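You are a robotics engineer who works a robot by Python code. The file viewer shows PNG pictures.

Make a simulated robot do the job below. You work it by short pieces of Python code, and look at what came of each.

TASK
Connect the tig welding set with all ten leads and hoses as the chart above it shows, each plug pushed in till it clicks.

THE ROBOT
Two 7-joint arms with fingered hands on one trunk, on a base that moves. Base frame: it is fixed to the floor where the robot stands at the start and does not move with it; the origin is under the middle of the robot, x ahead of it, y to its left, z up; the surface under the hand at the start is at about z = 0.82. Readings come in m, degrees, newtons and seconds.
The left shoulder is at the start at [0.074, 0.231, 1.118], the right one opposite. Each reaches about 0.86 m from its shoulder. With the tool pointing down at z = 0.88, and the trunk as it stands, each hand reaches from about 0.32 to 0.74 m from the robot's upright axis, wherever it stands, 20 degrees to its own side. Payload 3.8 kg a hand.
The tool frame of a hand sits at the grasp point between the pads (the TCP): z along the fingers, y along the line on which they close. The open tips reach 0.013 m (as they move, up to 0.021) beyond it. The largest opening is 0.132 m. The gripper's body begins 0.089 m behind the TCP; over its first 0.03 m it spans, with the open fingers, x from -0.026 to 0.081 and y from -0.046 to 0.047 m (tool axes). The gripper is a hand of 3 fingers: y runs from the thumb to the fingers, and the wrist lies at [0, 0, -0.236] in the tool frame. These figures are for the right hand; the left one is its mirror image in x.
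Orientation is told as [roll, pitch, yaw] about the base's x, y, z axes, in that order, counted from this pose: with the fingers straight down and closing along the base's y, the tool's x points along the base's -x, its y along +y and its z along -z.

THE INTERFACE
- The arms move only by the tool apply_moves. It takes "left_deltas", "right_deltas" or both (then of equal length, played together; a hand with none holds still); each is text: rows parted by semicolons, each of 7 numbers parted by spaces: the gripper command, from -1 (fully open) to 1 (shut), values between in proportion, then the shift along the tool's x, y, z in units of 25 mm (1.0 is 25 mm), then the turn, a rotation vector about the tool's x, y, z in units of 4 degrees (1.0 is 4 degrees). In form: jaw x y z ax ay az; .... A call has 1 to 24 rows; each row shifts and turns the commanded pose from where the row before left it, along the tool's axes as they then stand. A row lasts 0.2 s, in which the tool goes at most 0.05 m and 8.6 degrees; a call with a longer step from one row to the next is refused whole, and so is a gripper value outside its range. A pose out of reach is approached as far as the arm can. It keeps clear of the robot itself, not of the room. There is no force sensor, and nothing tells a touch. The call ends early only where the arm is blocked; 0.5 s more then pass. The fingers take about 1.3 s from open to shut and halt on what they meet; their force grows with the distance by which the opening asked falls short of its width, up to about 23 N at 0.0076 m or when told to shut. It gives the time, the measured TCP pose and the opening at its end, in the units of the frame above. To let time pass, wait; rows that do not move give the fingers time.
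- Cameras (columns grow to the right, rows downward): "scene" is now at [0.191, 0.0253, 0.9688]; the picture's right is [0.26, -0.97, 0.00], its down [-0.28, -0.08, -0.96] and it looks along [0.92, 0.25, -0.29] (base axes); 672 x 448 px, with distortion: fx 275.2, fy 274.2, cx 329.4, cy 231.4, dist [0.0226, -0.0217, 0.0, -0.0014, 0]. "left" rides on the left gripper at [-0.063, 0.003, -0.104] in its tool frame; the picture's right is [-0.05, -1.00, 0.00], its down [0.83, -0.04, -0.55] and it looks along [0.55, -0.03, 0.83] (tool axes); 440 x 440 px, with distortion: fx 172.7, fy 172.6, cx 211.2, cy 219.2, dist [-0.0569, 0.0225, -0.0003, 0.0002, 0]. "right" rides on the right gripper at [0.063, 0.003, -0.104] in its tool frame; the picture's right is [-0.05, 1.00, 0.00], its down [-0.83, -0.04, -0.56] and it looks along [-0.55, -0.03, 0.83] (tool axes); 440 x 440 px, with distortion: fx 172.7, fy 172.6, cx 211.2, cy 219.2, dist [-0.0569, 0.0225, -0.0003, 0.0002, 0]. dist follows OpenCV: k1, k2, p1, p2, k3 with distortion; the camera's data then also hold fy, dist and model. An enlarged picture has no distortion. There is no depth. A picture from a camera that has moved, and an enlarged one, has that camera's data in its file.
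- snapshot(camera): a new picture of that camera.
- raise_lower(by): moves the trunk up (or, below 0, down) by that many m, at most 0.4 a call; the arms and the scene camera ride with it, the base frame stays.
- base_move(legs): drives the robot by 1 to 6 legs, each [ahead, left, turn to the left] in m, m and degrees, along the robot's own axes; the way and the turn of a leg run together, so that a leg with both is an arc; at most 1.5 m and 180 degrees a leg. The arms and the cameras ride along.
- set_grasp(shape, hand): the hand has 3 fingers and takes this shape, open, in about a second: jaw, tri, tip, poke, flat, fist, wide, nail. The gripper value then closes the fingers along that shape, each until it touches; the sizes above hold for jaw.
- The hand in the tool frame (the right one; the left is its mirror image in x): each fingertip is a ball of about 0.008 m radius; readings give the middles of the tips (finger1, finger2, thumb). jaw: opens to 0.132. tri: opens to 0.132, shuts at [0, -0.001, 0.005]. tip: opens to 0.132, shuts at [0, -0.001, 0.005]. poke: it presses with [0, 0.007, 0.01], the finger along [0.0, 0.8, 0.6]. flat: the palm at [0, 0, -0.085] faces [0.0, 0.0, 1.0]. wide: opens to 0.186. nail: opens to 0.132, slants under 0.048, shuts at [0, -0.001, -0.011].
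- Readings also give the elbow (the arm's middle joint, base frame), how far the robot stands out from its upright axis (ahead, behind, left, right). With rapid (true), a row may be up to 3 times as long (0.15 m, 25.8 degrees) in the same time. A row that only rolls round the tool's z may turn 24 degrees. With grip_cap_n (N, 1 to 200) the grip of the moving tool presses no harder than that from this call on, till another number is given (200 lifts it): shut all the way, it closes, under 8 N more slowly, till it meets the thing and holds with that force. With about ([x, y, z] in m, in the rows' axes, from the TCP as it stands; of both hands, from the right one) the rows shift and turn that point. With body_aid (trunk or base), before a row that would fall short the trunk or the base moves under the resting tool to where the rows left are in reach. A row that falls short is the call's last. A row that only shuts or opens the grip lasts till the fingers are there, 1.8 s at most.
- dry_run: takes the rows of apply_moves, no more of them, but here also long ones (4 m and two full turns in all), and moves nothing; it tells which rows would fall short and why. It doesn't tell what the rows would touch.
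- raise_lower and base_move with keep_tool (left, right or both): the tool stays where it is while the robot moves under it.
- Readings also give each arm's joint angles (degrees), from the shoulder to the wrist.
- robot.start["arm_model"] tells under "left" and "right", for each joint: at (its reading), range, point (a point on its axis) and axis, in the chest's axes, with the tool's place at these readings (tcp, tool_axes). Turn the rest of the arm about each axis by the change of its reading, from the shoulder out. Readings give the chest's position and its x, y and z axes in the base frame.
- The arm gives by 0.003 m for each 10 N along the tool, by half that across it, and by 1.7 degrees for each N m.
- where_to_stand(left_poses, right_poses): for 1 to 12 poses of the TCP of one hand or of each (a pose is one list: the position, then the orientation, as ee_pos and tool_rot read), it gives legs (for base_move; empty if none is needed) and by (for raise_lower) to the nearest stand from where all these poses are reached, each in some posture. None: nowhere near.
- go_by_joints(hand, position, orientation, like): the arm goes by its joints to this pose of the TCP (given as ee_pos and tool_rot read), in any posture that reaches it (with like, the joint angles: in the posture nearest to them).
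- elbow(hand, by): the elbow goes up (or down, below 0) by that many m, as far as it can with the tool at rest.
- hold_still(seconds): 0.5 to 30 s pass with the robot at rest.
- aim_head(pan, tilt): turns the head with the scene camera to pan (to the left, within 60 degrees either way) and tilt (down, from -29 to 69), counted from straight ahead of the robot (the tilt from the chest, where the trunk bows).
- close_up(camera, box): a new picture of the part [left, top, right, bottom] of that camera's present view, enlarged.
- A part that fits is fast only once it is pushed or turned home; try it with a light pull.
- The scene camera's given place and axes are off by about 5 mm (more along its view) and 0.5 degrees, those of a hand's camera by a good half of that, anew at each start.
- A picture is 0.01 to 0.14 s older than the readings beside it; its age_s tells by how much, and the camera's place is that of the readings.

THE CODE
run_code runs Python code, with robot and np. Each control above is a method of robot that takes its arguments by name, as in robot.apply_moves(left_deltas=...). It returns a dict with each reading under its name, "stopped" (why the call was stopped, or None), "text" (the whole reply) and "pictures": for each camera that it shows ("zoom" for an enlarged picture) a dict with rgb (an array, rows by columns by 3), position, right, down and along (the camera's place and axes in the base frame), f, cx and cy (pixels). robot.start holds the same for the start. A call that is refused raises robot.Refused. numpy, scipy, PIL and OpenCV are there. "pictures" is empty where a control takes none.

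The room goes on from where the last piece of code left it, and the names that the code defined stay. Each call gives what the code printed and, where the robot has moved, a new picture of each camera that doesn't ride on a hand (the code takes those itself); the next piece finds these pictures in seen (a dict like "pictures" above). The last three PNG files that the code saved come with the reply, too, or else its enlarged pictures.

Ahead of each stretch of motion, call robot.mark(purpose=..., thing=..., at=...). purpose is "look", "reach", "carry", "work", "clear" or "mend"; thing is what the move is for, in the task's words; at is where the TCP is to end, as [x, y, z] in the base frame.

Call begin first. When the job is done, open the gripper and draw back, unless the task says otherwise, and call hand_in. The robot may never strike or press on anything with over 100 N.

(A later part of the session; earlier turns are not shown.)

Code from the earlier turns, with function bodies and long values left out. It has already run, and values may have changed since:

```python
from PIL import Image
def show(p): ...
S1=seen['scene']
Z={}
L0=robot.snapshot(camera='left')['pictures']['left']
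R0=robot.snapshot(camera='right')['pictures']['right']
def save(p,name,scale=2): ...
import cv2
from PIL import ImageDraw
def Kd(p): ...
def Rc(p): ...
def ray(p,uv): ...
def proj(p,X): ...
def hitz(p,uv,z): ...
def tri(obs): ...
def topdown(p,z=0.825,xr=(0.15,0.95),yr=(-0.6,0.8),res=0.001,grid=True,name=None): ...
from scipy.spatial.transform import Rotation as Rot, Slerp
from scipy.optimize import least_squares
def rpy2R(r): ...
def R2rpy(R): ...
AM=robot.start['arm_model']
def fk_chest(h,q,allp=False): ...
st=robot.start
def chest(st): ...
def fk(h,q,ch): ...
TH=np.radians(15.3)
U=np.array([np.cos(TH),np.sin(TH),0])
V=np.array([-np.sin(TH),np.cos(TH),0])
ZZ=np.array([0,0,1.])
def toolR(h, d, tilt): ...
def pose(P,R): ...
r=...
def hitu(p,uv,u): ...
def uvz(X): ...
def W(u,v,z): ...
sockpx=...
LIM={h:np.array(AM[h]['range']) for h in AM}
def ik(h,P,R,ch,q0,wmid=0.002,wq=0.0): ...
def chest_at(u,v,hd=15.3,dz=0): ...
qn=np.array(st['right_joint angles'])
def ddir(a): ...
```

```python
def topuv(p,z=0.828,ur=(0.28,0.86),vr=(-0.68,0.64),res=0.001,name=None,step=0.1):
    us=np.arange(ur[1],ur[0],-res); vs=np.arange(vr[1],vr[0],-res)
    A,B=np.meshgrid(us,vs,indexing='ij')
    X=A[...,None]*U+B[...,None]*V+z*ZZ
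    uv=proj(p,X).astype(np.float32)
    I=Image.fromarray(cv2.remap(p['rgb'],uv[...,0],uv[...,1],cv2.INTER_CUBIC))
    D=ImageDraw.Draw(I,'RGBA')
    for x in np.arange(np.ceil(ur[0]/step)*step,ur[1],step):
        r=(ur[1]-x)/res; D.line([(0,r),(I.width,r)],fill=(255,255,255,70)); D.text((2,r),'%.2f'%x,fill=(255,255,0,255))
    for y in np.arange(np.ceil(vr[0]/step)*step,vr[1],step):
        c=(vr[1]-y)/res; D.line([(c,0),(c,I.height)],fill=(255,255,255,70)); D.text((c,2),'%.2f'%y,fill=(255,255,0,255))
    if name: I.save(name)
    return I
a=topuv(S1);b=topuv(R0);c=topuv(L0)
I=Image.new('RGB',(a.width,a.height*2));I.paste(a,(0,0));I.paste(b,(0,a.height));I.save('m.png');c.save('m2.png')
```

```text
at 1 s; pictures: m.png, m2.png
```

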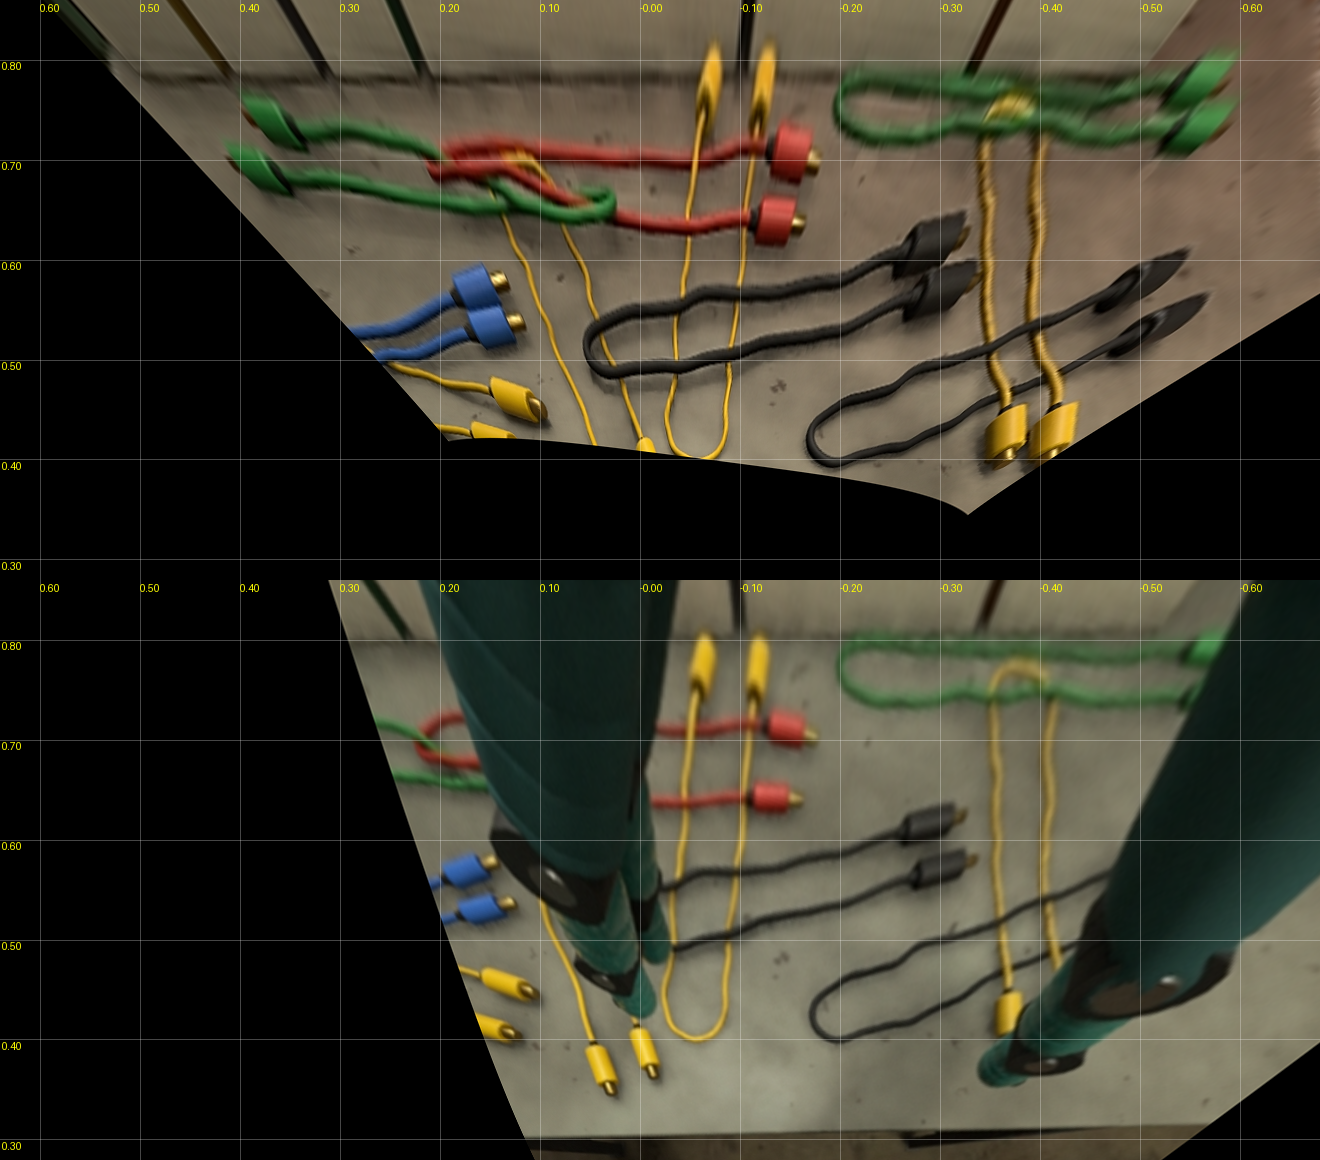

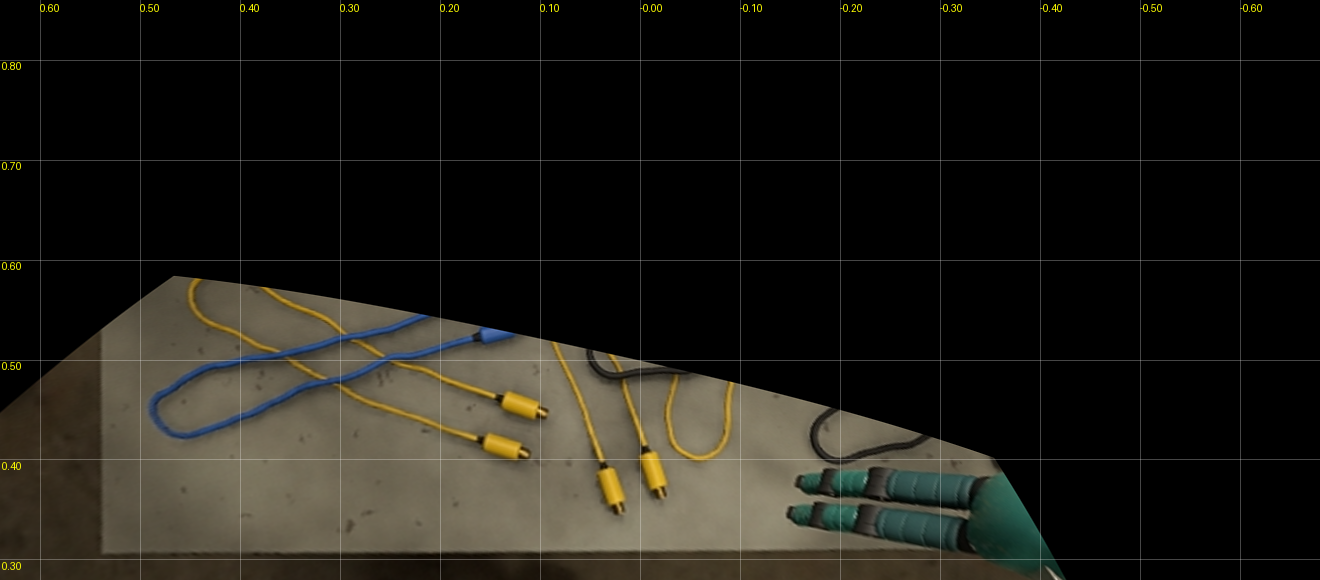

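```python
import time
ST=dict(robot.start)
def upd(r):
    for k,v in r.items():
        if k not in('pictures',): ST[k]=v
    if r.get('stopped'): print('STOPPED:',r['stopped'])
    return r
def basepose():
    x,y,h=ST['robot x, y, heading']; return np.array([x,y,0]),h
def base_to(u,v,hd=15.3,**kw):
    p,h=basepose(); d=W(u,v,0)-p; c,s=np.cos(np.radians(h)),np.sin(np.radians(h))
    dl=np.array([c*d[0]+s*d[1],-s*d[0]+c*d[1]]); th=np.radians(hd-h)
    if abs(th)>1e-4:
        M=np.array([[np.sin(th),-(1-np.cos(th))],[1-np.cos(th),np.sin(th)]])/th; dl=np.linalg.solve(M,dl)
    r=upd(robot.base_move(legs=[[float(dl[0]),float(dl[1]),float(hd-h)]],**kw))
    p,h=basepose(); print('base',uvz(p),h); return r
robot.mark(purpose="reach",thing="red hose plug",at=W(0.71,-0.143,0.83).tolist())
r=base_to(0.17,-0.10); print(r['text']); print(r['pictures'].keys())
r=upd(robot.aim_head(pan=-10,tilt=15))
```

```text
base [ 0.1704 -0.1024  0.    ] 15.5
time_s: 3.1
left_ee_pos: [0.3752, 0.1928, 1.2409]
left_tool_rot: [-0.1, 0.0, 15.3]
left_opening: 0.1319
left_shape: jaw
left_fingertips: [[-0.0114, 0.0734, 0.0052], [0.012, 0.074, 0.0055], [0.0, -0.0748, 0.0049]]
left_joint angles: [168.3, 80.5, -75.5, 111.7, -28.1, 115.2, -5.6]
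left_elbow: [0.267, 0.4318, 1.3278]
right_ee_pos: [0.5642, -0.0145, 0.9876]
right_tool_rot: [0.0, -0.1, 15.3]
right_opening: 0.1321
right_shape: jaw
right_fingertips: [[0.0128, 0.0745, 0.005], [-0.0118, 0.0746, 0.0055], [0.0007, -0.0747, 0.0048]]
right_joint angles: [110.4, 49.2, -52.3, 121.5, 104.9, -106.3, 9.6]
right_elbow: [0.6559, -0.2868, 1.132]
trunk travel left (down, up): [-0.393, 0.089]
robot x, y, heading: [0.1914, -0.0538, 15.5]
stands out: [0.451, 0.28, 0.511, 0.412]
chest position: [0.2294, -0.0436, 1.0922]
chest axes: [[0.8758, 0.2394, -0.4191], [-0.2635, 0.9647, 0.0003], [0.4044, 0.1102, 0.9079]]
head pan, tilt: [8.1, 0.0]
dict_keys([])
at 4 s; pictures: scene
```

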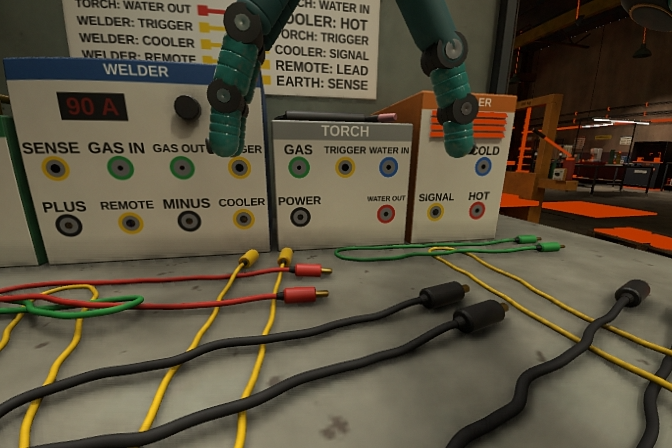

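```python
S2=seen['scene']; show(S2)
def zoom(cam,box,name=None):
    p=robot.close_up(camera=cam,box=[int(round(b)) for b in box])['pictures']['zoom']
    if name: Z[name]=p
    return p
R2=robot.snapshot(camera='right')['pictures']['right']
a=zoom('scene',[225,235,345,315],'s2red'); b=zoom('scene',[0,250,160,356],'s2x')
save(a,'a.png',1.5);save(b,'b.png',1.5);save(R2,'c.png')
```

```text
{'position': array([ 0.3842, -0.018 ,  0.972 ]), 'right': array([ 0.091 , -0.9958,  0.    ]), 'down': array([-0.2585, -0.0236, -0.9657]), 'along': array([ 0.9617,  0.0879, -0.2595]), 'f': 275.2, 'cx': 329.4, 'cy': 231.4, 'fy': 274.2, 'dist': array([ 0.0226, -0.0217,  0.    , -0.0014,  0.    ]), 'model': 'radial', 'age_s': 0.053, 'rgb': (448, 672, 3)}
at 4 s; pictures: a.png, b.png, c.png
```

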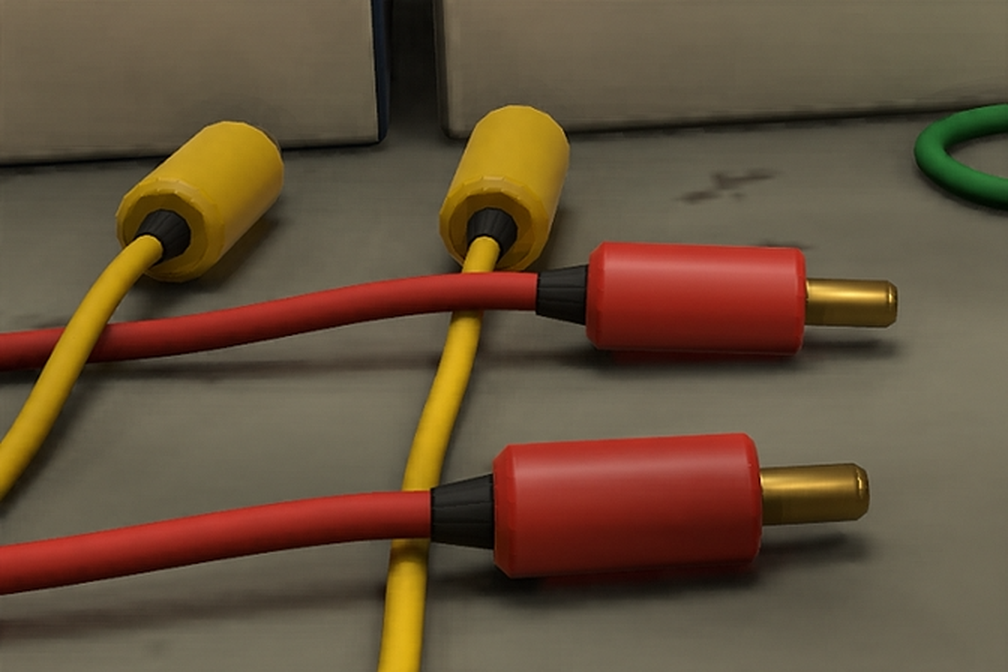

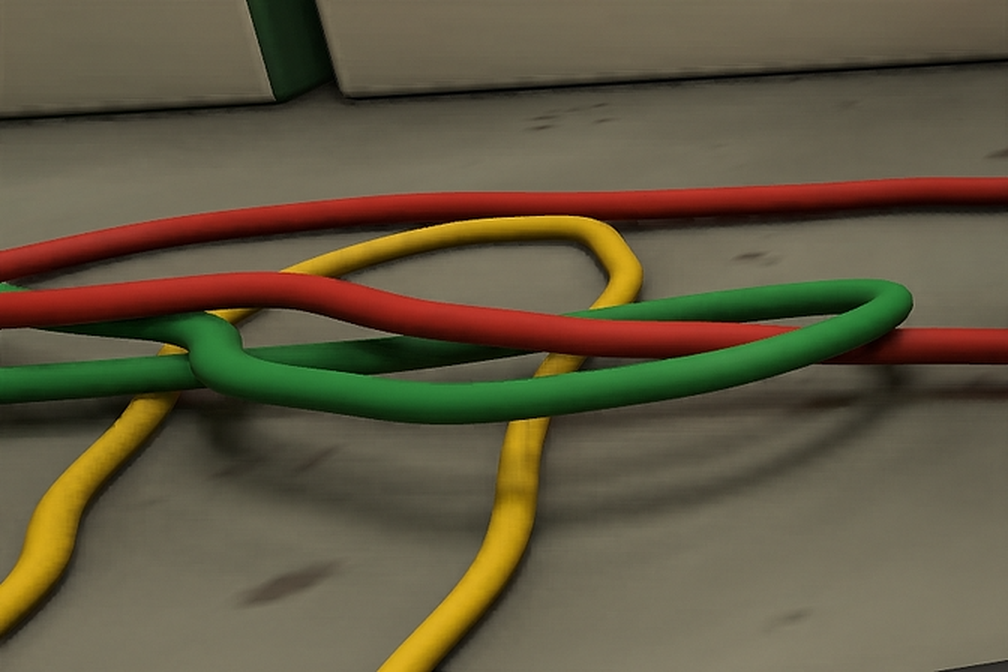

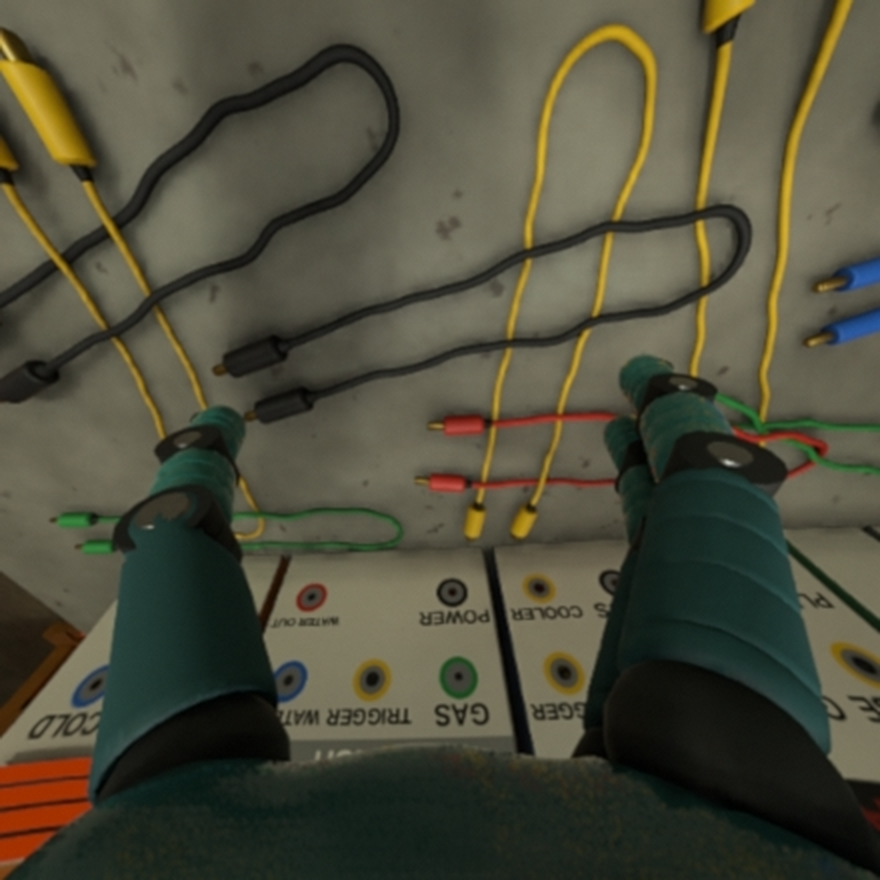

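```python
a=zoom('scene',[410,150,522,225]); b=zoom('scene',[150,90,262,165]); c=zoom('right',[200,275,300,360])
save(a,'a.png',1.5);save(b,'b.png',1.5);save(c,'c.png')
```

```text
at 4 s; pictures: a.png, b.png, c.png
```

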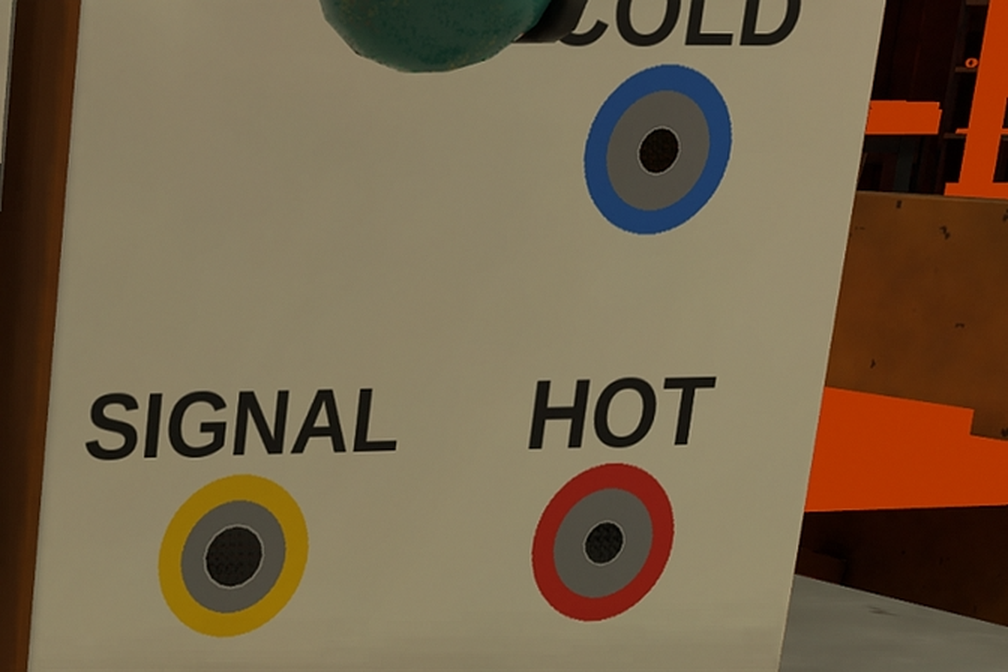

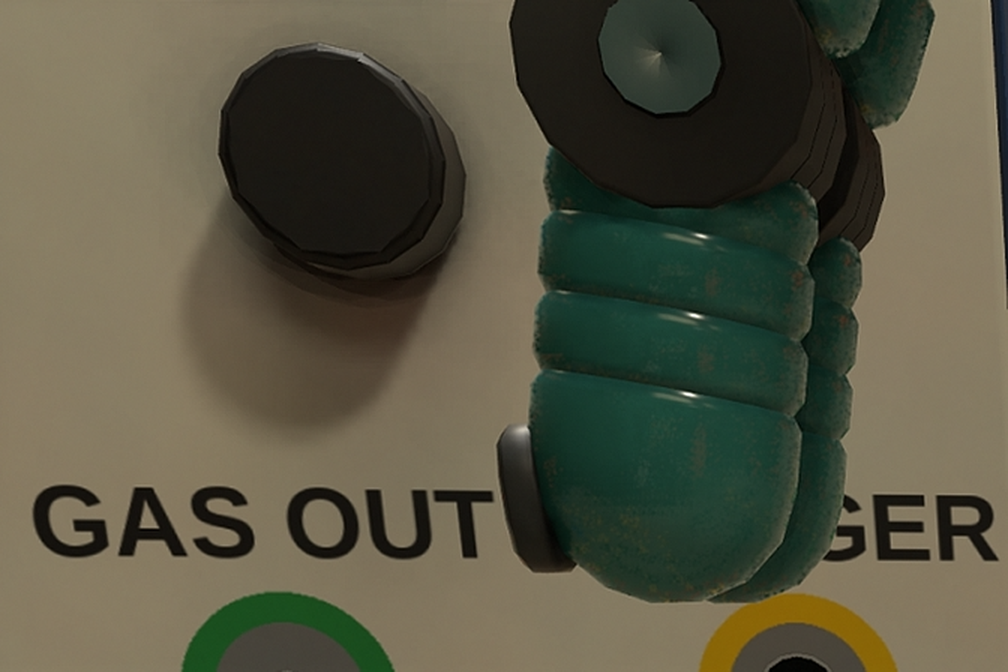

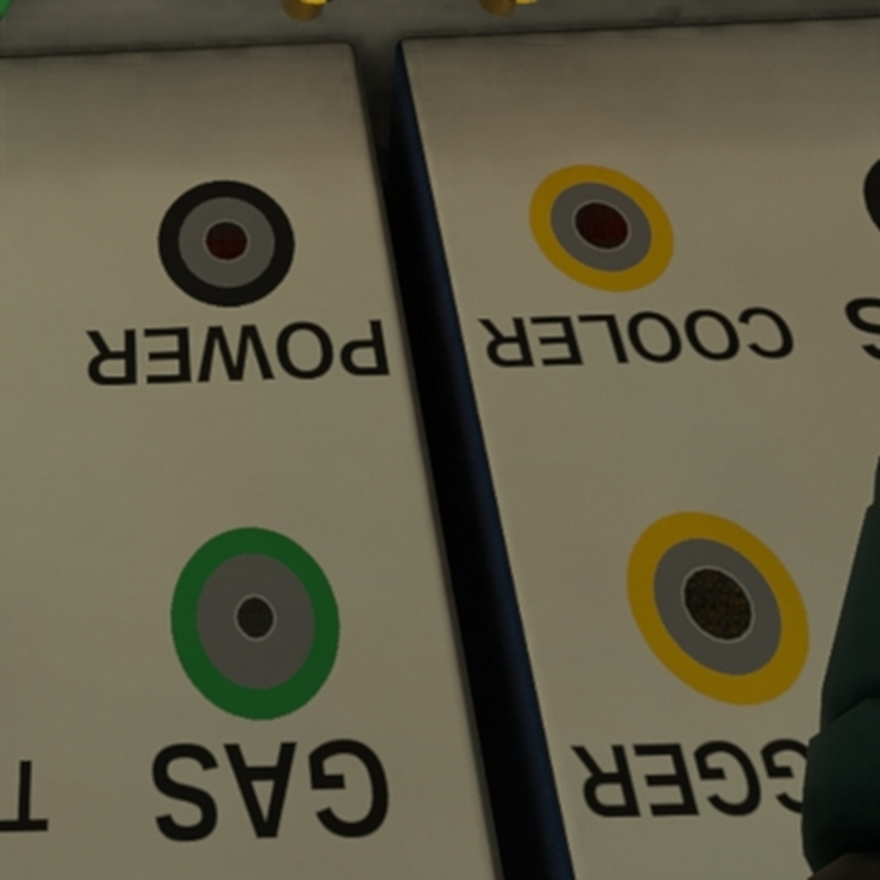

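```python
SOCK={k:uvz(hitu(Z[z],(a,b),0.815)) for k,(z,a,b) in sockpx.items()}
SOCK['TTRIG']=np.array([0.815,-0.225,0.9565])
SOCK={k:W(*v) for k,v in SOCK.items()}
CAL={'scene':np.zeros(6),'left':np.zeros(6),'right':np.zeros(6)}
def corr(p,c):
    q=dict(p); R=Rc(p); q['position']=p['position']+R@c[:3]; R=R@Rot.from_rotvec(c[3:6]).as_matrix()
    q['right'],q['down'],q['along']=R.T; return q
def bil(img,uv):
    uv=uv.astype(np.float32); sh=uv.shape[:-1]; uv=uv.reshape(-1,uv.shape[-2],2)
    return cv2.remap(img.astype(np.float32),uv[...,0],uv[...,1],cv2.INTER_LINEAR,borderValue=(np.nan,)*3).reshape(*sh,3)
def find_ring(p,X,search=0.012,Rr=0.017):
    # returns centre pixel, radius, quality
    g=np.arange(-0.036,0.0361,0.0004); A,B=np.meshgrid(g,g,indexing='ij')
    im=bil(p['rgb'],proj(p,X+A[...,None]*ZZ+B[...,None]*V))
    bad=np.isnan(im).any(-1); im=np.nan_to_num(im); im=cv2.GaussianBlur(im,(0,0),1.0)
    ang=np.linspace(0,2*np.pi,72,endpoint=False); cs=np.c_[np.cos(ang),np.sin(ang)]
    n=int(search/0.0004); best=(-1,0,0); c0=len(g)//2
    ii,jj=np.meshgrid(np.arange(-n,n+1),np.arange(-n,n+1),indexing='ij')
    def samp(r):
        a=np.clip(c0+ii[...,None]+np.round(cs[:,0]*r/0.0004).astype(int),0,len(g)-1); b=np.clip(c0+jj[...,None]+np.round(cs[:,1]*r/0.0004).astype(int),0,len(g)-1)
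        return im[a,b]
    s1,s2,s3=samp(Rr+0.002),samp(Rr-0.0025),samp(0.009)
    sc=np.minimum(np.minimum(np.linalg.norm(s1-s2,axis=-1),60),2*np.linalg.norm(s3-s2,axis=-1)).mean(-1)
    i,j=np.unravel_index(sc.argmax(),sc.shape); C=X+ii[i,j]*0.0004*ZZ+jj[i,j]*0.0004*V
    for it in range(2):
        rs=np.arange(Rr-0.003,Rr+0.003,0.0001)
        pts=C+(cs[:,None,0]*rs)[...,None]*ZZ+(cs[:,None,1]*rs)[...,None]*V
        pr=bil(p['rgb'],proj(p,pts)); a=pr[:,:10].mean(1); b=pr[:,-10:].mean(1); d=b-a
        ok=~np.isnan(pr).any((1,2))&(np.linalg.norm(d,axis=1)>20)
        if ok.sum()<20: return None
        am=np.median(a[ok],0); bm=np.median(b[ok],0)
        ok&=(np.linalg.norm(a-am,axis=1)<0.3*np.linalg.norm(bm-am)+5)&(np.linalg.norm(b-bm,axis=1)<0.45*np.linalg.norm(bm-am)+5)
        if ok.sum()<25: return None
        t=np.clip(((pr-a[:,None])*d[:,None]).sum(-1)/((d*d).sum(-1)[:,None]+1e-6),-0.2,1.2)
        re=rs[-1]+0.00005-t.sum(1)*0.0001
        M=np.c_[cs,np.ones(72)][ok]; y=re[ok]; w=np.ones(len(y))
        for k in range(6):
            s=np.linalg.lstsq(M*w[:,None],y*w,rcond=None)[0]; e=y-M@s; w=1/np.sqrt(1+(e/0.00025)**2)
        C=C+s[0]*ZZ+s[1]*V
    return proj(p,C),s[2],int((np.abs(e)<0.0005).sum()),C
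OBS=[]  # (cam, view id, picture data, socket, pixel)
VID=[0]
def slim(p): return {k:v for k,v in p.items() if k!='rgb'}
def observe(cam,names=None,pics=None,minq=45,verbose=True,search=0.012):
    VID[0]+=1; out={}
    full=None if pics else robot.snapshot(camera=cam)['pictures'][cam]
    for k in (names or SOCK):
        if pics: cand=pics
        else:
            fc=corr(full,CAL[cam]); ring=np.array([SOCK[k]+0.027*(a*ZZ+b*V) for a in(-1,1) for b in (-1,1)])
            uv=proj(fc,ring); c=proj(fc,SOCK[k]); H,Wd=full['rgb'].shape[:2]
            if c[0]<12 or c[1]<12 or c[0]>Wd-12 or c[1]>H-12: continue
            lo=np.clip(uv.min(0),0,[Wd,H]);hi=np.clip(uv.max(0),0,[Wd,H])
            try: cand=[zoom(cam,[lo[0],lo[1],hi[0],hi[1]])]
            except Exception as ex: print(k,ex); continue
        for p in cand:
            pc=corr(p,CAL[cam]); c=proj(pc,SOCK[k]); H,Wd=p['rgb'].shape[:2]
            if not(0<c[0]<Wd and 0<c[1]<H): continue
            r=find_ring(pc,SOCK[k],search)
            if r and r[2]>=minq and abs(r[1]-0.017)<0.0012:
                OBS.append((cam,VID[0],slim(p),k,r[0])); out[k]=r[3]
                if verbose: print(cam,k,'dv,dz mm',np.round((uvz(r[3]-SOCK[k])*1000)[1:],1),'R',round(r[1]*1000,2),r[2])
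                break
    return out
observe('scene',pics=[Z['l'],Z['m'],Z['r']]); observe('right',pics=[Z['R1']]); observe('scene'); observe('right')
Image.new('RGB',(8,8)).save('n.png')
```

```text
scene LEAD dv,dz mm [0.  0.1] R 16.91 72
scene ESENSE dv,dz mm [0.1 0.1] R 16.85 72
scene WORK dv,dz mm [-0.  0.] R 16.92 72
scene ARGON dv,dz mm [0.  0.4] R 16.85 72
scene WSENSE dv,dz mm [ 0.2 -0. ] R 16.77 72
scene PLUS dv,dz mm [0.2 0.2] R 16.85 72
scene GASIN dv,dz mm [-0.   0.2] R 16.75 72
scene REMOTE dv,dz mm [0.3 0.4] R 16.67 72
scene GASOUT dv,dz mm [0.1 0.3] R 16.71 72
scene MINUS dv,dz mm [0.3 0.1] R 16.7 72
scene WTRIG dv,dz mm [0.1 0. ] R 16.62 72
scene WCOOL dv,dz mm [-0.   0.2] R 16.6 72
scene GAS dv,dz mm [-0.  0.] R 16.63 72
scene POWER dv,dz mm [ 0.2 -0.2] R 16.63 72
scene WIN dv,dz mm [0.2 0.2] R 16.54 72
scene WOUT dv,dz mm [0.3 0.5] R 16.54 72
scene SIGNAL dv,dz mm [0.  0.6] R 16.51 72
scene COLD dv,dz mm [0.3 0.1] R 16.44 72
scene HOT dv,dz mm [0.3 0.7] R 16.51 72
right GAS dv,dz mm [5.7 6.2] R 16.63 49
right POWER dv,dz mm [5.8 5.2] R 16.51 72
right WOUT dv,dz mm [4.5 6.8] R 16.36 72
right SIGNAL dv,dz mm [3.7 7.3] R 16.49 72
right HOT dv,dz mm [3.8 8. ] R 16.32 72
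scene WSENSE dv,dz mm [1.7 0. ] R 16.96 72
scene PLUS dv,dz mm [ 1.8 -0.1] R 17.0 72
scene GASIN dv,dz mm [1.  0.2] R 16.85 72
scene REMOTE dv,dz mm [1.3 0.2] R 16.85 72
scene GASOUT dv,dz mm [0.6 0.4] R 16.77 72
scene MINUS dv,dz mm [0.9 0.1] R 16.78 72
scene WTRIG dv,dz mm [0.3 0.1] R 16.72 63
scene WCOOL dv,dz mm [0.2 0.2] R 16.71 72
scene GAS dv,dz mm [-0.1  0.1] R 16.65 72
scene POWER dv,dz mm [ 0.1 -0.2] R 16.66 72
scene WIN dv,dz mm [0.1 0.3] R 16.54 72
scene WOUT dv,dz mm [0.1 0.6] R 16.55 72
scene SIGNAL dv,dz mm [-0.1  0.8] R 16.54 72
scene COLD dv,dz mm [0.4 0.2] R 16.41 72
scene HOT dv,dz mm [0.3 0.9] R 16.48 72
scene TTRIG dv,dz mm [0.1 0.1] R 16.58 72
right WTRIG dv,dz mm [7.8 3.3] R 17.02 72
right WCOOL dv,dz mm [7.5 1.9] R 17.04 72
right GAS dv,dz mm [5.5 4.2] R 16.9 72
right POWER dv,dz mm [5.7 2.7] R 16.92 72
right WIN dv,dz mm [3.8 5.7] R 16.66 50
right WOUT dv,dz mm [3.8 5.2] R 16.64 72
right TTRIG dv,dz mm [4.5 4.9] R 16.77 72
at 4 s; pictures: n.png
```

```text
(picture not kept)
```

```python
NAMES=list(SOCK); UPPER={'ESENSE','ARGON','WSENSE','GASIN','GASOUT','WTRIG','GAS','TTRIG','WIN','COLD'}
EXTRA=[]  # (cam, vid, pic, 3D point known, pixel, sigma m)
from scipy.sparse import lil_matrix
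def ba(verbose=True):
    global U,V,TH
    vids=sorted({o[1] for o in OBS}); vi={v:i for i,v in enumerate(vids)}; cams=['scene','left','right']
    n0=18+4+len(NAMES)
    x0=np.r_[np.concatenate([CAL[c] for c in cams]),TH,np.mean([SOCK[k]@U for k in NAMES]),SOCK['POWER'][2],SOCK['GAS'][2],[SOCK[k]@V for k in NAMES],np.zeros(6*len(vids))]
    rays=[(Rc(o[2]),o[2]['position'],Rc(o[2]).T@ray(o[2],o[4])) for o in OBS]
    Rs=np.array([r[0] for r in rays]);Ps=np.array([r[1] for r in rays]);Ds=np.array([r[2] for r in rays])
    ci=np.array([cams.index(o[0]) for o in OBS]); oi=np.array([vi[o[1]] for o in OBS]); ki=np.array([NAMES.index(o[3]) for o in OBS]); up=np.array([k in UPPER for k in NAMES])
    sig=np.array([[.004,.004,.006,.009,.009,.009],[.0025,.0025,.0035,.005,.005,.005],[.0025,.0025,.0035,.005,.005,.005]])
    def socks(x):
        u=np.array([np.cos(x[18]),np.sin(x[18]),0]);v=np.array([-u[1],u[0],0])
        return x[19]*u+x[22:n0,None]*v+np.where(up,x[21],x[20])[:,None]*ZZ
    def f(x,raw=False):
        c=x[:18].reshape(3,6); e=x[n0:].reshape(-1,6); cc=c[ci]+e[oi]
        X=socks(x)[ki]; loc=np.einsum('nij,ni->nj',Rs,X-Ps)-cc[:,:3]; loc=Rot.from_rotvec(-cc[:,3:]).apply(loc)
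        r=np.cross(loc,Ds)
        if raw: return r
        sg=0.0001+0.0003*np.linalg.norm(loc,axis=1)
        ex=[]
        for cam,p,Xk,uv,s in EXTRA:
            q=corr(p,c[cams.index(cam)]); ex.append(np.cross(Xk-q['position'],ray(q,uv))/s)
        return np.r_[(r/sg[:,None]).ravel(),(c/sig).ravel(),(e/np.array([.0004]*3+[.0012]*3)).ravel(),(x[22:n0]-x0[22:n0])/0.05,np.ravel(ex)]
    s=least_squares(f,x0,loss='soft_l1',x_scale=1e-3); x=s.x
    for i,c in enumerate(cams): CAL[c]=x[6*i:6*i+6]
    TH=x[18]; U=np.array([np.cos(TH),np.sin(TH),0]);V=np.array([-U[1],U[0],0])
    for k,X in zip(NAMES,socks(x)): SOCK[k]=X
    sd=np.sqrt(np.diag(np.linalg.pinv(s.jac.T@s.jac)))
    if verbose:
        for i,c in enumerate(cams): print(c,(CAL[c][:3]*1000).round(1),np.degrees(CAL[c][3:]).round(2),'sd',(sd[6*i:6*i+3]*1000).round(1))
        print('angle',round(np.degrees(TH),2),'u,z',x[19:22],'sd',(sd[19:22]*1000).round(1),'rms mm',round(1000*np.sqrt((f(x,True)**2).sum(1).mean()),2))
        e=x[n0:].reshape(-1,6); print('last views',np.c_[e[-3:,:3]*1000,np.degrees(e[-3:,3:])].round(2))
ba(); print({k:round(SOCK[k]@V,4) for k in NAMES})

def stateR(h,a,tilt,roll=0):
    d=ddir(a); return Rot.from_rotvec(d*np.radians(roll)).as_matrix()@toolR(h,d,tilt)   # roll>0: wrist leans to the right of the pin direction
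def state2pose(h,s): return W(*s[:3]),stateR(h,*s[3:6])
def meas(h): return np.array(ST[h+'_ee_pos']),rpy2R(ST[h+'_tool_rot'])
def pose2state(h,P,R,a0=0):
    s=least_squares(lambda x:Rot.from_matrix(stateR(h,*x).T@R).as_rotvec(),[a0,10,0]); return np.r_[uvz(P),s.x]
CMD={}; GRIP={'left':-1.,'right':-1.}
def curve(pts,rad=0.5,n=40):
    # polyline with rounded corners (quadratic Bezier); rad: share of the shorter side, one value or one per corner
    pts=[np.array(p,float) for p in pts]; out=[pts[0]]; sc=np.array([1,1,1,.005,.005,.005,0])
    for i in range(1,len(pts)-1):
        a,b,c=pts[i-1:i+2]; la=np.linalg.norm((b-a)*sc); lc=np.linalg.norm((c-b)*sc); rr=rad[i-1] if np.ndim(rad) else rad
        l=min(rr*min(la,lc),(0.5 if i>1 else 1)*la,(0.5 if i<len(pts)-2 else 1)*lc)
        p0=b+(a-b)*l/max(la,1e-9); p2=b+(c-b)*l/max(lc,1e-9)
        out+=[out[-1]+(p0-out[-1])*t for t in np.linspace(0,1,n)[1:]]
        out+=[(1-t)**2*p0+2*t*(1-t)*b+t*t*p2 for t in np.linspace(0,1,n)[1:]]
    out+=[out[-1]+(pts[-1]-out[-1])*t for t in np.linspace(0,1,n)[1:]]
    return np.array(out)
def timed(h,wps,v=0.04,w=7.8,rad=0.5,ease=(2.0,2.5),nmin=1):
    s0=np.r_[CMD[h],GRIP[h]]; pts=[s0]
    for p in wps:
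        p=list(p); pts.append(np.array(p+[pts[-1][6]] if len(p)==6 else p,float))
    C=curve(pts,rad); Rs=Rot.from_matrix([stateR(h,*c[3:6]) for c in C])
    dp=np.linalg.norm(np.diff(C[:,:3],axis=0),axis=1); dr=np.degrees((Rs[:-1].inv()*Rs[1:]).magnitude())
    T=np.r_[0,np.cumsum(np.maximum(np.maximum(dp/v,dr/w),1e-7))]; L=T[-1]
    ea,eb=ease; k=min(1,np.sqrt(2*L/max(ea+eb,1e-6))); ea*=k;eb*=k
    n=max(nmin,int(np.ceil(L/max(k,1e-6)+(ea+eb)/2-1e-6)))
    t=np.linspace(0,n,n*20+1); sp=np.minimum(1,np.minimum((t+1e-3)/max(ea,1e-3),(n-t+1e-3)/max(eb,1e-3))); cs=np.r_[0,np.cumsum((sp[1:]+sp[:-1])/2)]; cs*=L/cs[-1]
    return np.stack([np.interp(cs[20::20],T,C[:,j]) for j in range(7)],1)
def rows_of(h,S,start=None):
    P,R=start if start is not None else state2pose(h,CMD[h]); rows=[]
    for s in S:
        P2,R2=state2pose(h,s); d=R.T@(P2-P)/0.025; a=np.degrees(Rot.from_matrix(R.T@R2).as_rotvec())/4
        rows.append(' '.join('%.4f'%x for x in np.r_[np.clip(s[6],-1,1),d,a])); P,R=P2,R2
    return rows
def dry(h,wps):
    S=[];g=GRIP[h]; prev=CMD[h]
    for p in wps:
        p=np.array(p[:6],float); k=int(np.ceil(max(abs(p[3]-prev[3])/80,1)))
        S+=[np.r_[prev+(p-prev)*(i+1)/k,g] for i in range(k)]; prev=p
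    print(robot.dry_run(**{h+'_deltas':';'.join(rows_of(h,S,meas(h)))})['text'])
CMD['right']=pose2state('right',*meas('right')); print(CMD)
dry('right',[[0.71,-0.13,0.9,-95,15,0],[0.71,-0.14,0.832,-95,15,0],[0.71,-0.18,0.9,-70,15,0],[0.74,-0.3,0.88,0,15,0],[0.795,-0.3,0.877,0,15,0],[0.64,-0.13,0.9,-90,15,0],[0.74,-0.478,0.88,0,15,0],[0.795,-0.478,0.877,0,15,0]])
```

```text
scene [-1.7 -1.6 -5.3] [ 0.29 -0.2  -0.11] sd [2.  2.4 2.6]
left [-0. -0.  0.] [ 0. -0. -0.] sd [2.5 2.5 3.5]
right [-0.1  0.1  1.8] [ 0.02 -0.09  0.09] sd [2.1 2.  3.2]
angle 16.21 u,z [0.8081 0.8814 0.9617] sd [2.7 3.  3. ] rms mm 0.08
last views [[ 0.03 -0.08  0.14  0.03 -0.02 -0.04]
 [-0.05  0.04  0.   -0.01 -0.01 -0.  ]
 [-0.04  0.09 -0.11 -0.03  0.01  0.05]]
{'LEAD': np.float64(0.4678), 'ESENSE': np.float64(0.3675), 'WORK': np.float64(0.3675), 'ARGON': np.float64(0.2672), 'WSENSE': np.float64(0.1721), 'PLUS': np.float64(0.1722), 'GASIN': np.float64(0.0918), 'REMOTE': np.float64(0.0918), 'GASOUT': np.float64(0.0117), 'MINUS': np.float64(0.0117), 'WTRIG': np.float64(-0.0685), 'WCOOL': np.float64(-0.0684), 'GAS': np.float64(-0.1587), 'POWER': np.float64(-0.1586), 'WIN': np.float64(-0.3087), 'WOUT': np.float64(-0.3087), 'SIGNAL': np.float64(-0.4038), 'COLD': np.float64(-0.4888), 'HOT': np.float64(-0.4887), 'TTRIG': np.float64(-0.2337)}
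{'right': array([ 0.5374, -0.1713,  0.988 , -0.9142,  0.1   ,  0.    ])}
every row is in reach
right fingertips at the last pose, as now bent (base frame): [[0.865, -0.169, 0.868], [0.887, -0.162, 0.874], [0.917, -0.309, 0.872]]
at 4 s; pictures: scene
```

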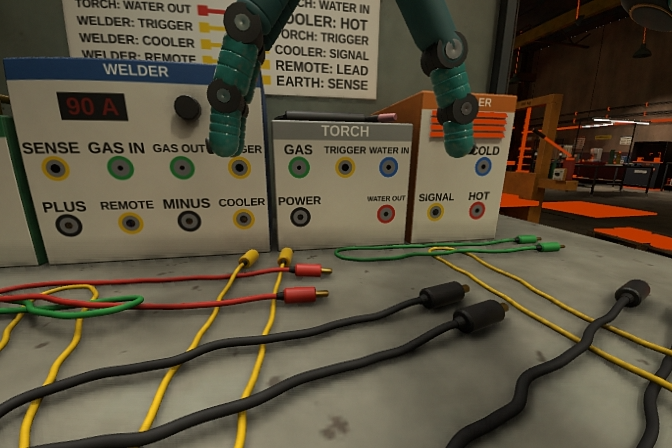

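```python
from scipy.spatial import ConvexHull
from matplotlib.path import Path as MPath
```

```text
Traceback (most recent call last):
  File "code19", line 3, in <module>
    from matplotlib.path import Path as MPath
ModuleNotFoundError: No module named 'matplotlib'
at 4 s; pictures: none, as the robot has not moved
```

```python
from scipy.spatial import ConvexHull
DIM={'red':[0.034,0.0087,0.015,0.0038],'blue':[0.034,0.0087,0.015,0.0038],'yellow':[0.036,0.010,0.012,0.005],'green':[0.034,0.008,0.014,0.003],'black':[0.04,0.012,0.013,0.0045]}
ZT=0.822
def plugness(rgb,kind):
    f=cv2.GaussianBlur(rgb.astype(np.float32),(0,0),0.8); R,G,B=f[...,0],f[...,1],f[...,2]; s=R+G+B+25
    if kind=='red': return np.clip((R-G)/s/0.3,-0.2,1)
    if kind=='yellow': return np.clip(((R+G)/2-B)/s/0.33,0,1.2)*np.clip((R-G*0.85)/s/0.03,0,1)
    if kind=='green': return np.clip((G-np.maximum(R,B*1.25))/s/0.15,-0.3,1)
    if kind=='blue': return np.clip((B-np.maximum(R,G))/s/0.15,-0.3,1)
    if kind=='black': return np.clip(1-((R+G)/2-B)/s/0.06,0,1)*np.clip(1-(G-R)/s/0.08,0,1)*0.6+np.clip(1-s/300,0,1)*0.8
    if kind=='pin': return np.clip((R-B)/s/0.25,0,1)*np.clip((G-B)/s/0.12,0,1)*np.clip((R-G+4)/s/0.03,0,1)
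def axisv(a,e): return ddir(a)*np.cos(np.radians(e))+ZZ*np.sin(np.radians(e))
def frame(x):
    d=axisv(x[3],x[4]); s=np.cross(ZZ,d); s/=np.linalg.norm(s); return W(*x[:3]),d,s,np.cross(d,s)
ANG=np.linspace(0,2*np.pi,40,endpoint=False)
def mpts(x,dim,part):
    Lb,rb,Lp,rp=dim; c=0.0014
    prof={'body':[(-Lb/2,rb-c),(-Lb/2+c,rb),(Lb/2-c,rb),(Lb/2,rb-c)],'pin':[(Lb/2,rp),(Lb/2+Lp-0.0008,rp),(Lb/2+Lp,rp-0.0008)],'tail':[(-Lb/2,0.0055),(-Lb/2-0.02,0.005)]}[part]
    C,d,s,n=frame(x)
    return np.concatenate([C+d*a+r*(np.cos(ANG)[:,None]*s+np.sin(ANG)[:,None]*n) for a,r in prof])
def inside(poly,pts,m=0): return np.array([cv2.pointPolygonTest(poly.astype(np.float32),(float(a),float(b)),True)>-m for a,b in pts])
def contour(p,x,dim,part,N):
    uv=proj(p,mpts(x,dim,part)); hv=ConvexHull(uv).vertices; nx=np.roll(hv,-1)
    seg=np.linalg.norm(uv[nx]-uv[hv],axis=1); cs=np.r_[0,np.cumsum(seg)]; t=(np.arange(N)+.5)/N*cs[-1]
    i=np.searchsorted(cs,t)-1; w=(t-cs[i])/seg[i]; a,b=hv[i],nx[i]
    e=uv[b]-uv[a]; nr=np.c_[e[:,1],-e[:,0]]/np.linalg.norm(e,axis=1)[:,None]
    return a,b,w,uv[a]*(1-w[:,None])+uv[b]*w[:,None],nr,uv[hv]
def fit_plug(views,kind,x0,free=(),srch=(0.005,0.003,0.002,0.0012,0.0008),prior=(.01,.01,.01,15,10),name=None,pin=True,extra=None,quiet=False):
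    x=np.array(x0,float); dim=np.array(DIM[kind],float); free=list(free)
    maps=[{'body':plugness(p['rgb'],kind),'pin':plugness(p['rgb'],'pin')} for p in views]
    for sr in srch:
        data=[]
        for vi,p in enumerate(views):
            ppm=p['f']/((W(*x[:3])-p['position'])@p['along']); H,Wd=p['rgb'].shape[:2]
            cb=contour(p,x,dim,'body',110); cp=contour(p,x,dim,'pin',50); ct=contour(p,x,dim,'tail',10)
            for part,c in (('body',cb),('pin',cp)):
                if part=='pin' and not pin: continue
                a,b,w,q,nr,_=c
                ok=(~inside(cp[5],q,0.0008*ppm)&~inside(ct[5],q,0.0005*ppm)) if part=='body' else ~inside(cb[5],q,0.001*ppm)
                if part=='body':
                    d=frame(x)[1]; vv=W(*x[:3])-p['position']
                    if d@vv/np.linalg.norm(vv)>0.2 and kind not in('yellow',): ok=~inside(ct[5],q,0.0005*ppm)
                k=max(2,int(0.0005*ppm)); n=int(sr*ppm)+k+1; ts=np.arange(-n,n+1); S=(q[:,None]+ts[None,:,None]*nr[:,None]).astype(np.float32)
                pr=cv2.remap(maps[vi][part],S[...,0],S[...,1],cv2.INTER_LINEAR,borderMode=cv2.BORDER_REPLICATE)
                cs=np.cumsum(pr,1); g=((cs[:,k:-k]-cs[:,:-2*k])-(cs[:,2*k:]-cs[:,k:-k]))/k; tt=ts[k:-k]+0.5
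                j=(g*(1-0.3*np.abs(tt)/n)).argmax(1); gm=g[np.arange(len(j)),j]; jj=np.clip(j,1,g.shape[1]-2); r_=np.arange(len(j))
                den=g[r_,jj-1]-2*g[r_,jj]+g[r_,jj+1]; off=np.clip(0.5*(g[r_,jj-1]-g[r_,jj+1])/np.where(den<-1e-6,den,-1e9),-1,1)
                ok&=(gm>(0.13 if kind=='black' and part=='body' else 0.2))&(j>0)&(j<g.shape[1]-1)&(q[:,0]>3)&(q[:,1]>3)&(q[:,0]<Wd-3)&(q[:,1]<H-3)
                e=q+(tt[jj]+off)[:,None]*nr
                data.append((vi,part,a[ok],b[ok],w[ok],e[ok],nr[ok],ppm))
        def f(y,raw=False):
            dm=dim.copy(); dm[free]=y[5:5+len(free)]; r=[]; offs=y[5+len(free):].reshape(-1,2)
            for vi,part,a,b,w,e,nr,ppm in data:
                if len(a)==0: continue
                uv=proj(views[vi],mpts(y[:5],dm,part))+offs[vi]*ppm; r.append(((uv[a]*(1-w[:,None])+uv[b]*w[:,None]-e)*nr).sum(1)/ppm/max(sr/5,0.0002))
            r=np.concatenate(r)
            if raw: return r*max(sr/5,0.0002)
            return np.r_[np.sign(r)*np.sqrt(np.log1p(r*r))*0.35,(y[:5]-x0)/prior,(offs/np.array([[v.get('sig',0.0005)] for v in views])).ravel(),(extra(y[:5]) if extra else [])]
        y0=np.r_[x,dim[free],offs.ravel() if sr!=srch[0] else np.zeros(2*len(views))]
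        s=least_squares(f,y0,x_scale=np.r_[[.001]*3,3,3,[.001]*(len(y0)-5)]); x=s.x[:5]; dim[free]=s.x[5:5+len(free)]; offs=s.x[5+len(free):].reshape(-1,2)
    r=f(s.x,True); sd=np.sqrt(np.diag(np.linalg.pinv(s.jac.T@s.jac)))
    if not quiet: print(kind,'uvz',x[:3].round(4),'yaw,el',x[3:].round(1),'n',[len(d[2]) for d in data],'inl',round((np.abs(r)<0.0004).mean(),2),'offs',(offs*1000).round(1).tolist(),'dim',(dim*1000).round(1) if free else '')
    if name:
        ims=[]
        for vi,p in enumerate(views):
            im=p['rgb'].copy(); ppm=p['f']/((W(*x[:3])-p['position'])@p['along'])
            im=np.clip(255*(im/255.)**0.7,0,255).astype(np.uint8)
            for part in('body','pin'): cv2.polylines(im,[np.round((contour(p,x,dim,part,10)[5]+offs[vi]*ppm)*16).astype(np.int32)],True,(255,255,255),1,cv2.LINE_AA,4)
            for d in data:
                if d[0]==vi:
                    for e in d[5]: cv2.circle(im,(int(round(e[0])),int(round(e[1]))),1,(255,0,255),-1)
            ims.append(im)
        H=max(i.shape[0] for i in ims); Image.fromarray(np.concatenate([np.pad(i,((0,H-i.shape[0]),(0,4),(0,0))) for i in ims],1)).save(name)
    return x,dim
def view_of(cam,X,rad=0.04,full=None):
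    full=full or robot.snapshot(camera=cam)['pictures'][cam]; fc=corr(full,CAL[cam]); H,Wd=full['rgb'].shape[:2]
    c=proj(fc,X); R=Rc(fc); vv=X-fc['position']; vv/=np.linalg.norm(vv); e1=np.cross(vv,R[:,1]); e1/=np.linalg.norm(e1); e2=np.cross(vv,e1)
    uv=proj(fc,X+rad*(np.cos(ANG)[:,None]*e1+np.sin(ANG)[:,None]*e2)); lo=np.clip(uv.min(0),0,[Wd,H]);hi=np.clip(uv.max(0),0,[Wd,H])
    p=corr(zoom(cam,[lo[0],lo[1],hi[0],hi[1]]),CAL[cam]); p['sig']=0.0003+0.002*np.linalg.norm(X-fc['position'])*(1 if cam=='scene' else 0.7); return p
def guess(p,tail,front,kind):
    a,b=hitz(p,[tail,front],ZT+DIM[kind][1]); d=uvz(b-a); return np.r_[uvz((a+b)/2),np.degrees(np.arctan2(d[1],d[0])),0]
s=corr(Z['s2red'],CAL['scene'])
PL={}
PL['r1']=guess(s,(590/1.5,296/1.5),(803/1.5,302/1.5),'red'); PL['r2']=guess(s,(497/1.5,512/1.5),(757/1.5,497/1.5),'red'); print(PL)
for k in('r1','r2'):
    vs=[view_of(c,W(*PL[k][:3])) for c in('scene','right')]
    PL[k],dm=fit_plug(vs,'red',PL[k],free=(0,1,2,3),name=k+'.png')
```

```text
{'r1': array([   0.7004,   -0.1582,    0.8307, -104.7346,    0.    ]), 'r2': array([  0.634 ,  -0.1417,   0.8307, -93.7224,   0.    ])}
red uvz [ 0.6998 -0.1584  0.8311] yaw,el [-96.8  -3.7] n [55, 38, 86, 39] inl 0.97 offs [[-0.0, -0.1], [-0.0, 0.0]] dim [33.7  8.4 14.7  3.7]
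red uvz [ 0.6345 -0.1418  0.8304] yaw,el [-90.1  -2.1] n [56, 37, 86, 39] inl 1.0 offs [[-0.2, -0.2], [-0.1, -0.0]] dim [33.7  8.4 14.7  3.7]
at 4 s; pictures: r1.png, r2.png
```

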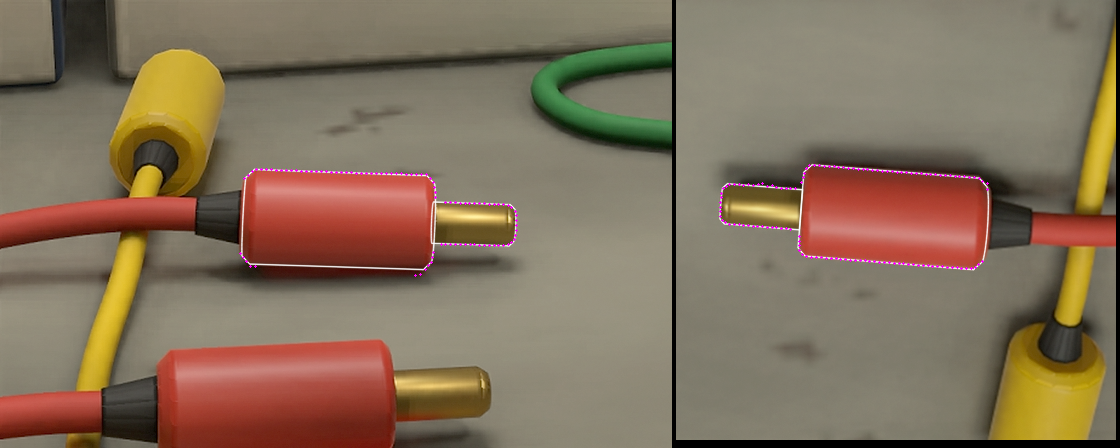

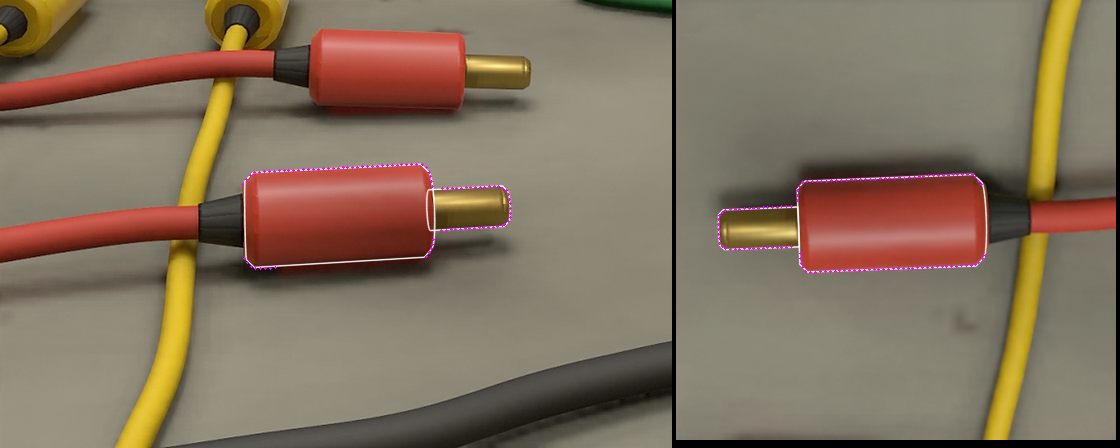

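```python
DIM['red']=[0.034,0.0085,0.015,0.00375]; DIM['blue']=list(DIM['red']); ZT=0.8213
def gop(w): return 1-w/0.066
def report(h):
    P,R=meas(h); Pc,Rcm=state2pose(h,CMD[h])
    print(h,'t',ST['time_s'],'uvz',uvz(P).round(4),'err mm',(uvz(P-Pc)*1000).round(1),'rot err',uvz(np.degrees(Rot.from_matrix(R@Rcm.T).as_rotvec())).round(1),'open',ST[h+'_opening'],'q',ST[h+'_joint angles'])
def play(plans,start=None,**kw):
    n=max(len(S) for S in plans.values()); plans={h:np.r_[S,np.repeat(S[-1:],n-len(S),0)] for h,S in plans.items()}
    rows={h:rows_of(h,S,(start or {}).get(h)) for h,S in plans.items()}; nc=int(np.ceil(n/24)); cuts=np.linspace(0,n,nc+1).round().astype(int)
    for a,b in zip(cuts[:-1],cuts[1:]):
        r=upd(robot.apply_moves(**{h+'_deltas':';'.join(rows[h][a:b]) for h in rows},**kw))
        for h,S in plans.items(): CMD[h]=S[b-1][:6].copy(); GRIP[h]=S[b-1][6]
        if r.get('stopped') or 'short' in r['text']:
            print(r['text']); 
            for h in plans: report(h)
            raise RuntimeError('move ended early')
    for h in plans: report(h)
    return r
def move(h,wps,v=0.04,w=7.8,rad=0.5,ease=(2.0,2.5),nmin=1,frommeas=False,**kw):
    return play({h:timed(h,wps,v,w,rad,ease,nmin)},start={h:meas(h)} if frommeas else None,**kw)
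def grasp_state(h,x,tilt=15,shift=0.0038,clear=0.0006,dz=0):
    # TCP for a plug at x=[u,v,z,yaw,el]; the lower fingertip ball stays just over the table
    t=np.radians(tilt); d=ddir(x[3]); R=stateR(h,x[3],tilt)
    zmid=max(ZT+0.008+clear+0.012*np.sin(t),x[2]-0.001)+dz
    M=W(x[0],x[1],zmid)-d*shift
    return np.r_[uvz(M-R[:,2]*0.005),x[3],tilt,0]
G=grasp_state('right',PL['r1']); print(G)
robot.mark(purpose="reach",thing="red hose plug",at=W(*G[:3]).tolist())
r=move('right',[list(G+[0,0,0.05,0,0,0])+[gop(0.034)]])
print(r['text']); print(r['pictures'].keys())
```

```text
[  0.7004  -0.1534   0.8378 -96.777   15.       0.    ]
right t 7.8 uvz [ 0.6973 -0.1511  0.8891] err mm [-3.1  2.2  1.3] rot err [ 0.  -0.   0.1] open 0.0332 q [117.2, 33.0, -79.5, 78.0, 92.5, -101.6, 75.7]
time_s: 7.8
left_ee_pos: [0.3747, 0.1919, 1.241]
left_tool_rot: [-0.1, 0.0, 15.3]
left_opening: 0.1319
left_shape: jaw
left_fingertips: [[-0.0114, 0.0734, 0.0052], [0.012, 0.074, 0.0055], [0.0, -0.0748, 0.0049]]
left_joint angles: [168.6, 80.3, -75.4, 111.3, -28.0, 115.5, -5.4]
left_elbow: [0.2707, 0.4294, 1.3252]
right_ee_pos: [0.7118, 0.0496, 0.8891]
right_tool_rot: [0.0, -15.0, -80.5]
right_opening: 0.0332
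right_shape: jaw
right_fingertips: [[0.0126, 0.0231, 0.0038], [-0.0124, 0.0227, 0.0043], [-0.0001, -0.0216, 0.0027]]
right_joint angles: [117.2, 33.0, -79.5, 78.0, 92.5, -101.6, 75.7]
right_elbow: [0.6495, -0.1845, 1.13]
right joints allow a turn about the tool's z of: [100.0, -240.0]
trunk travel left (down, up): [-0.393, 0.089]
robot x, y, heading: [0.1918, -0.0539, 15.5]
stands out: [0.593, 0.28, 0.511, 0.317]
chest position: [0.2301, -0.0425, 1.0915]
chest axes: [[0.8746, 0.2392, -0.4217], [-0.2638, 0.9646, 0.0001], [0.4068, 0.1112, 0.9067]]
head pan, tilt: [-10.1, 15.0]
dict_keys([])
at 8 s; pictures: scene
```

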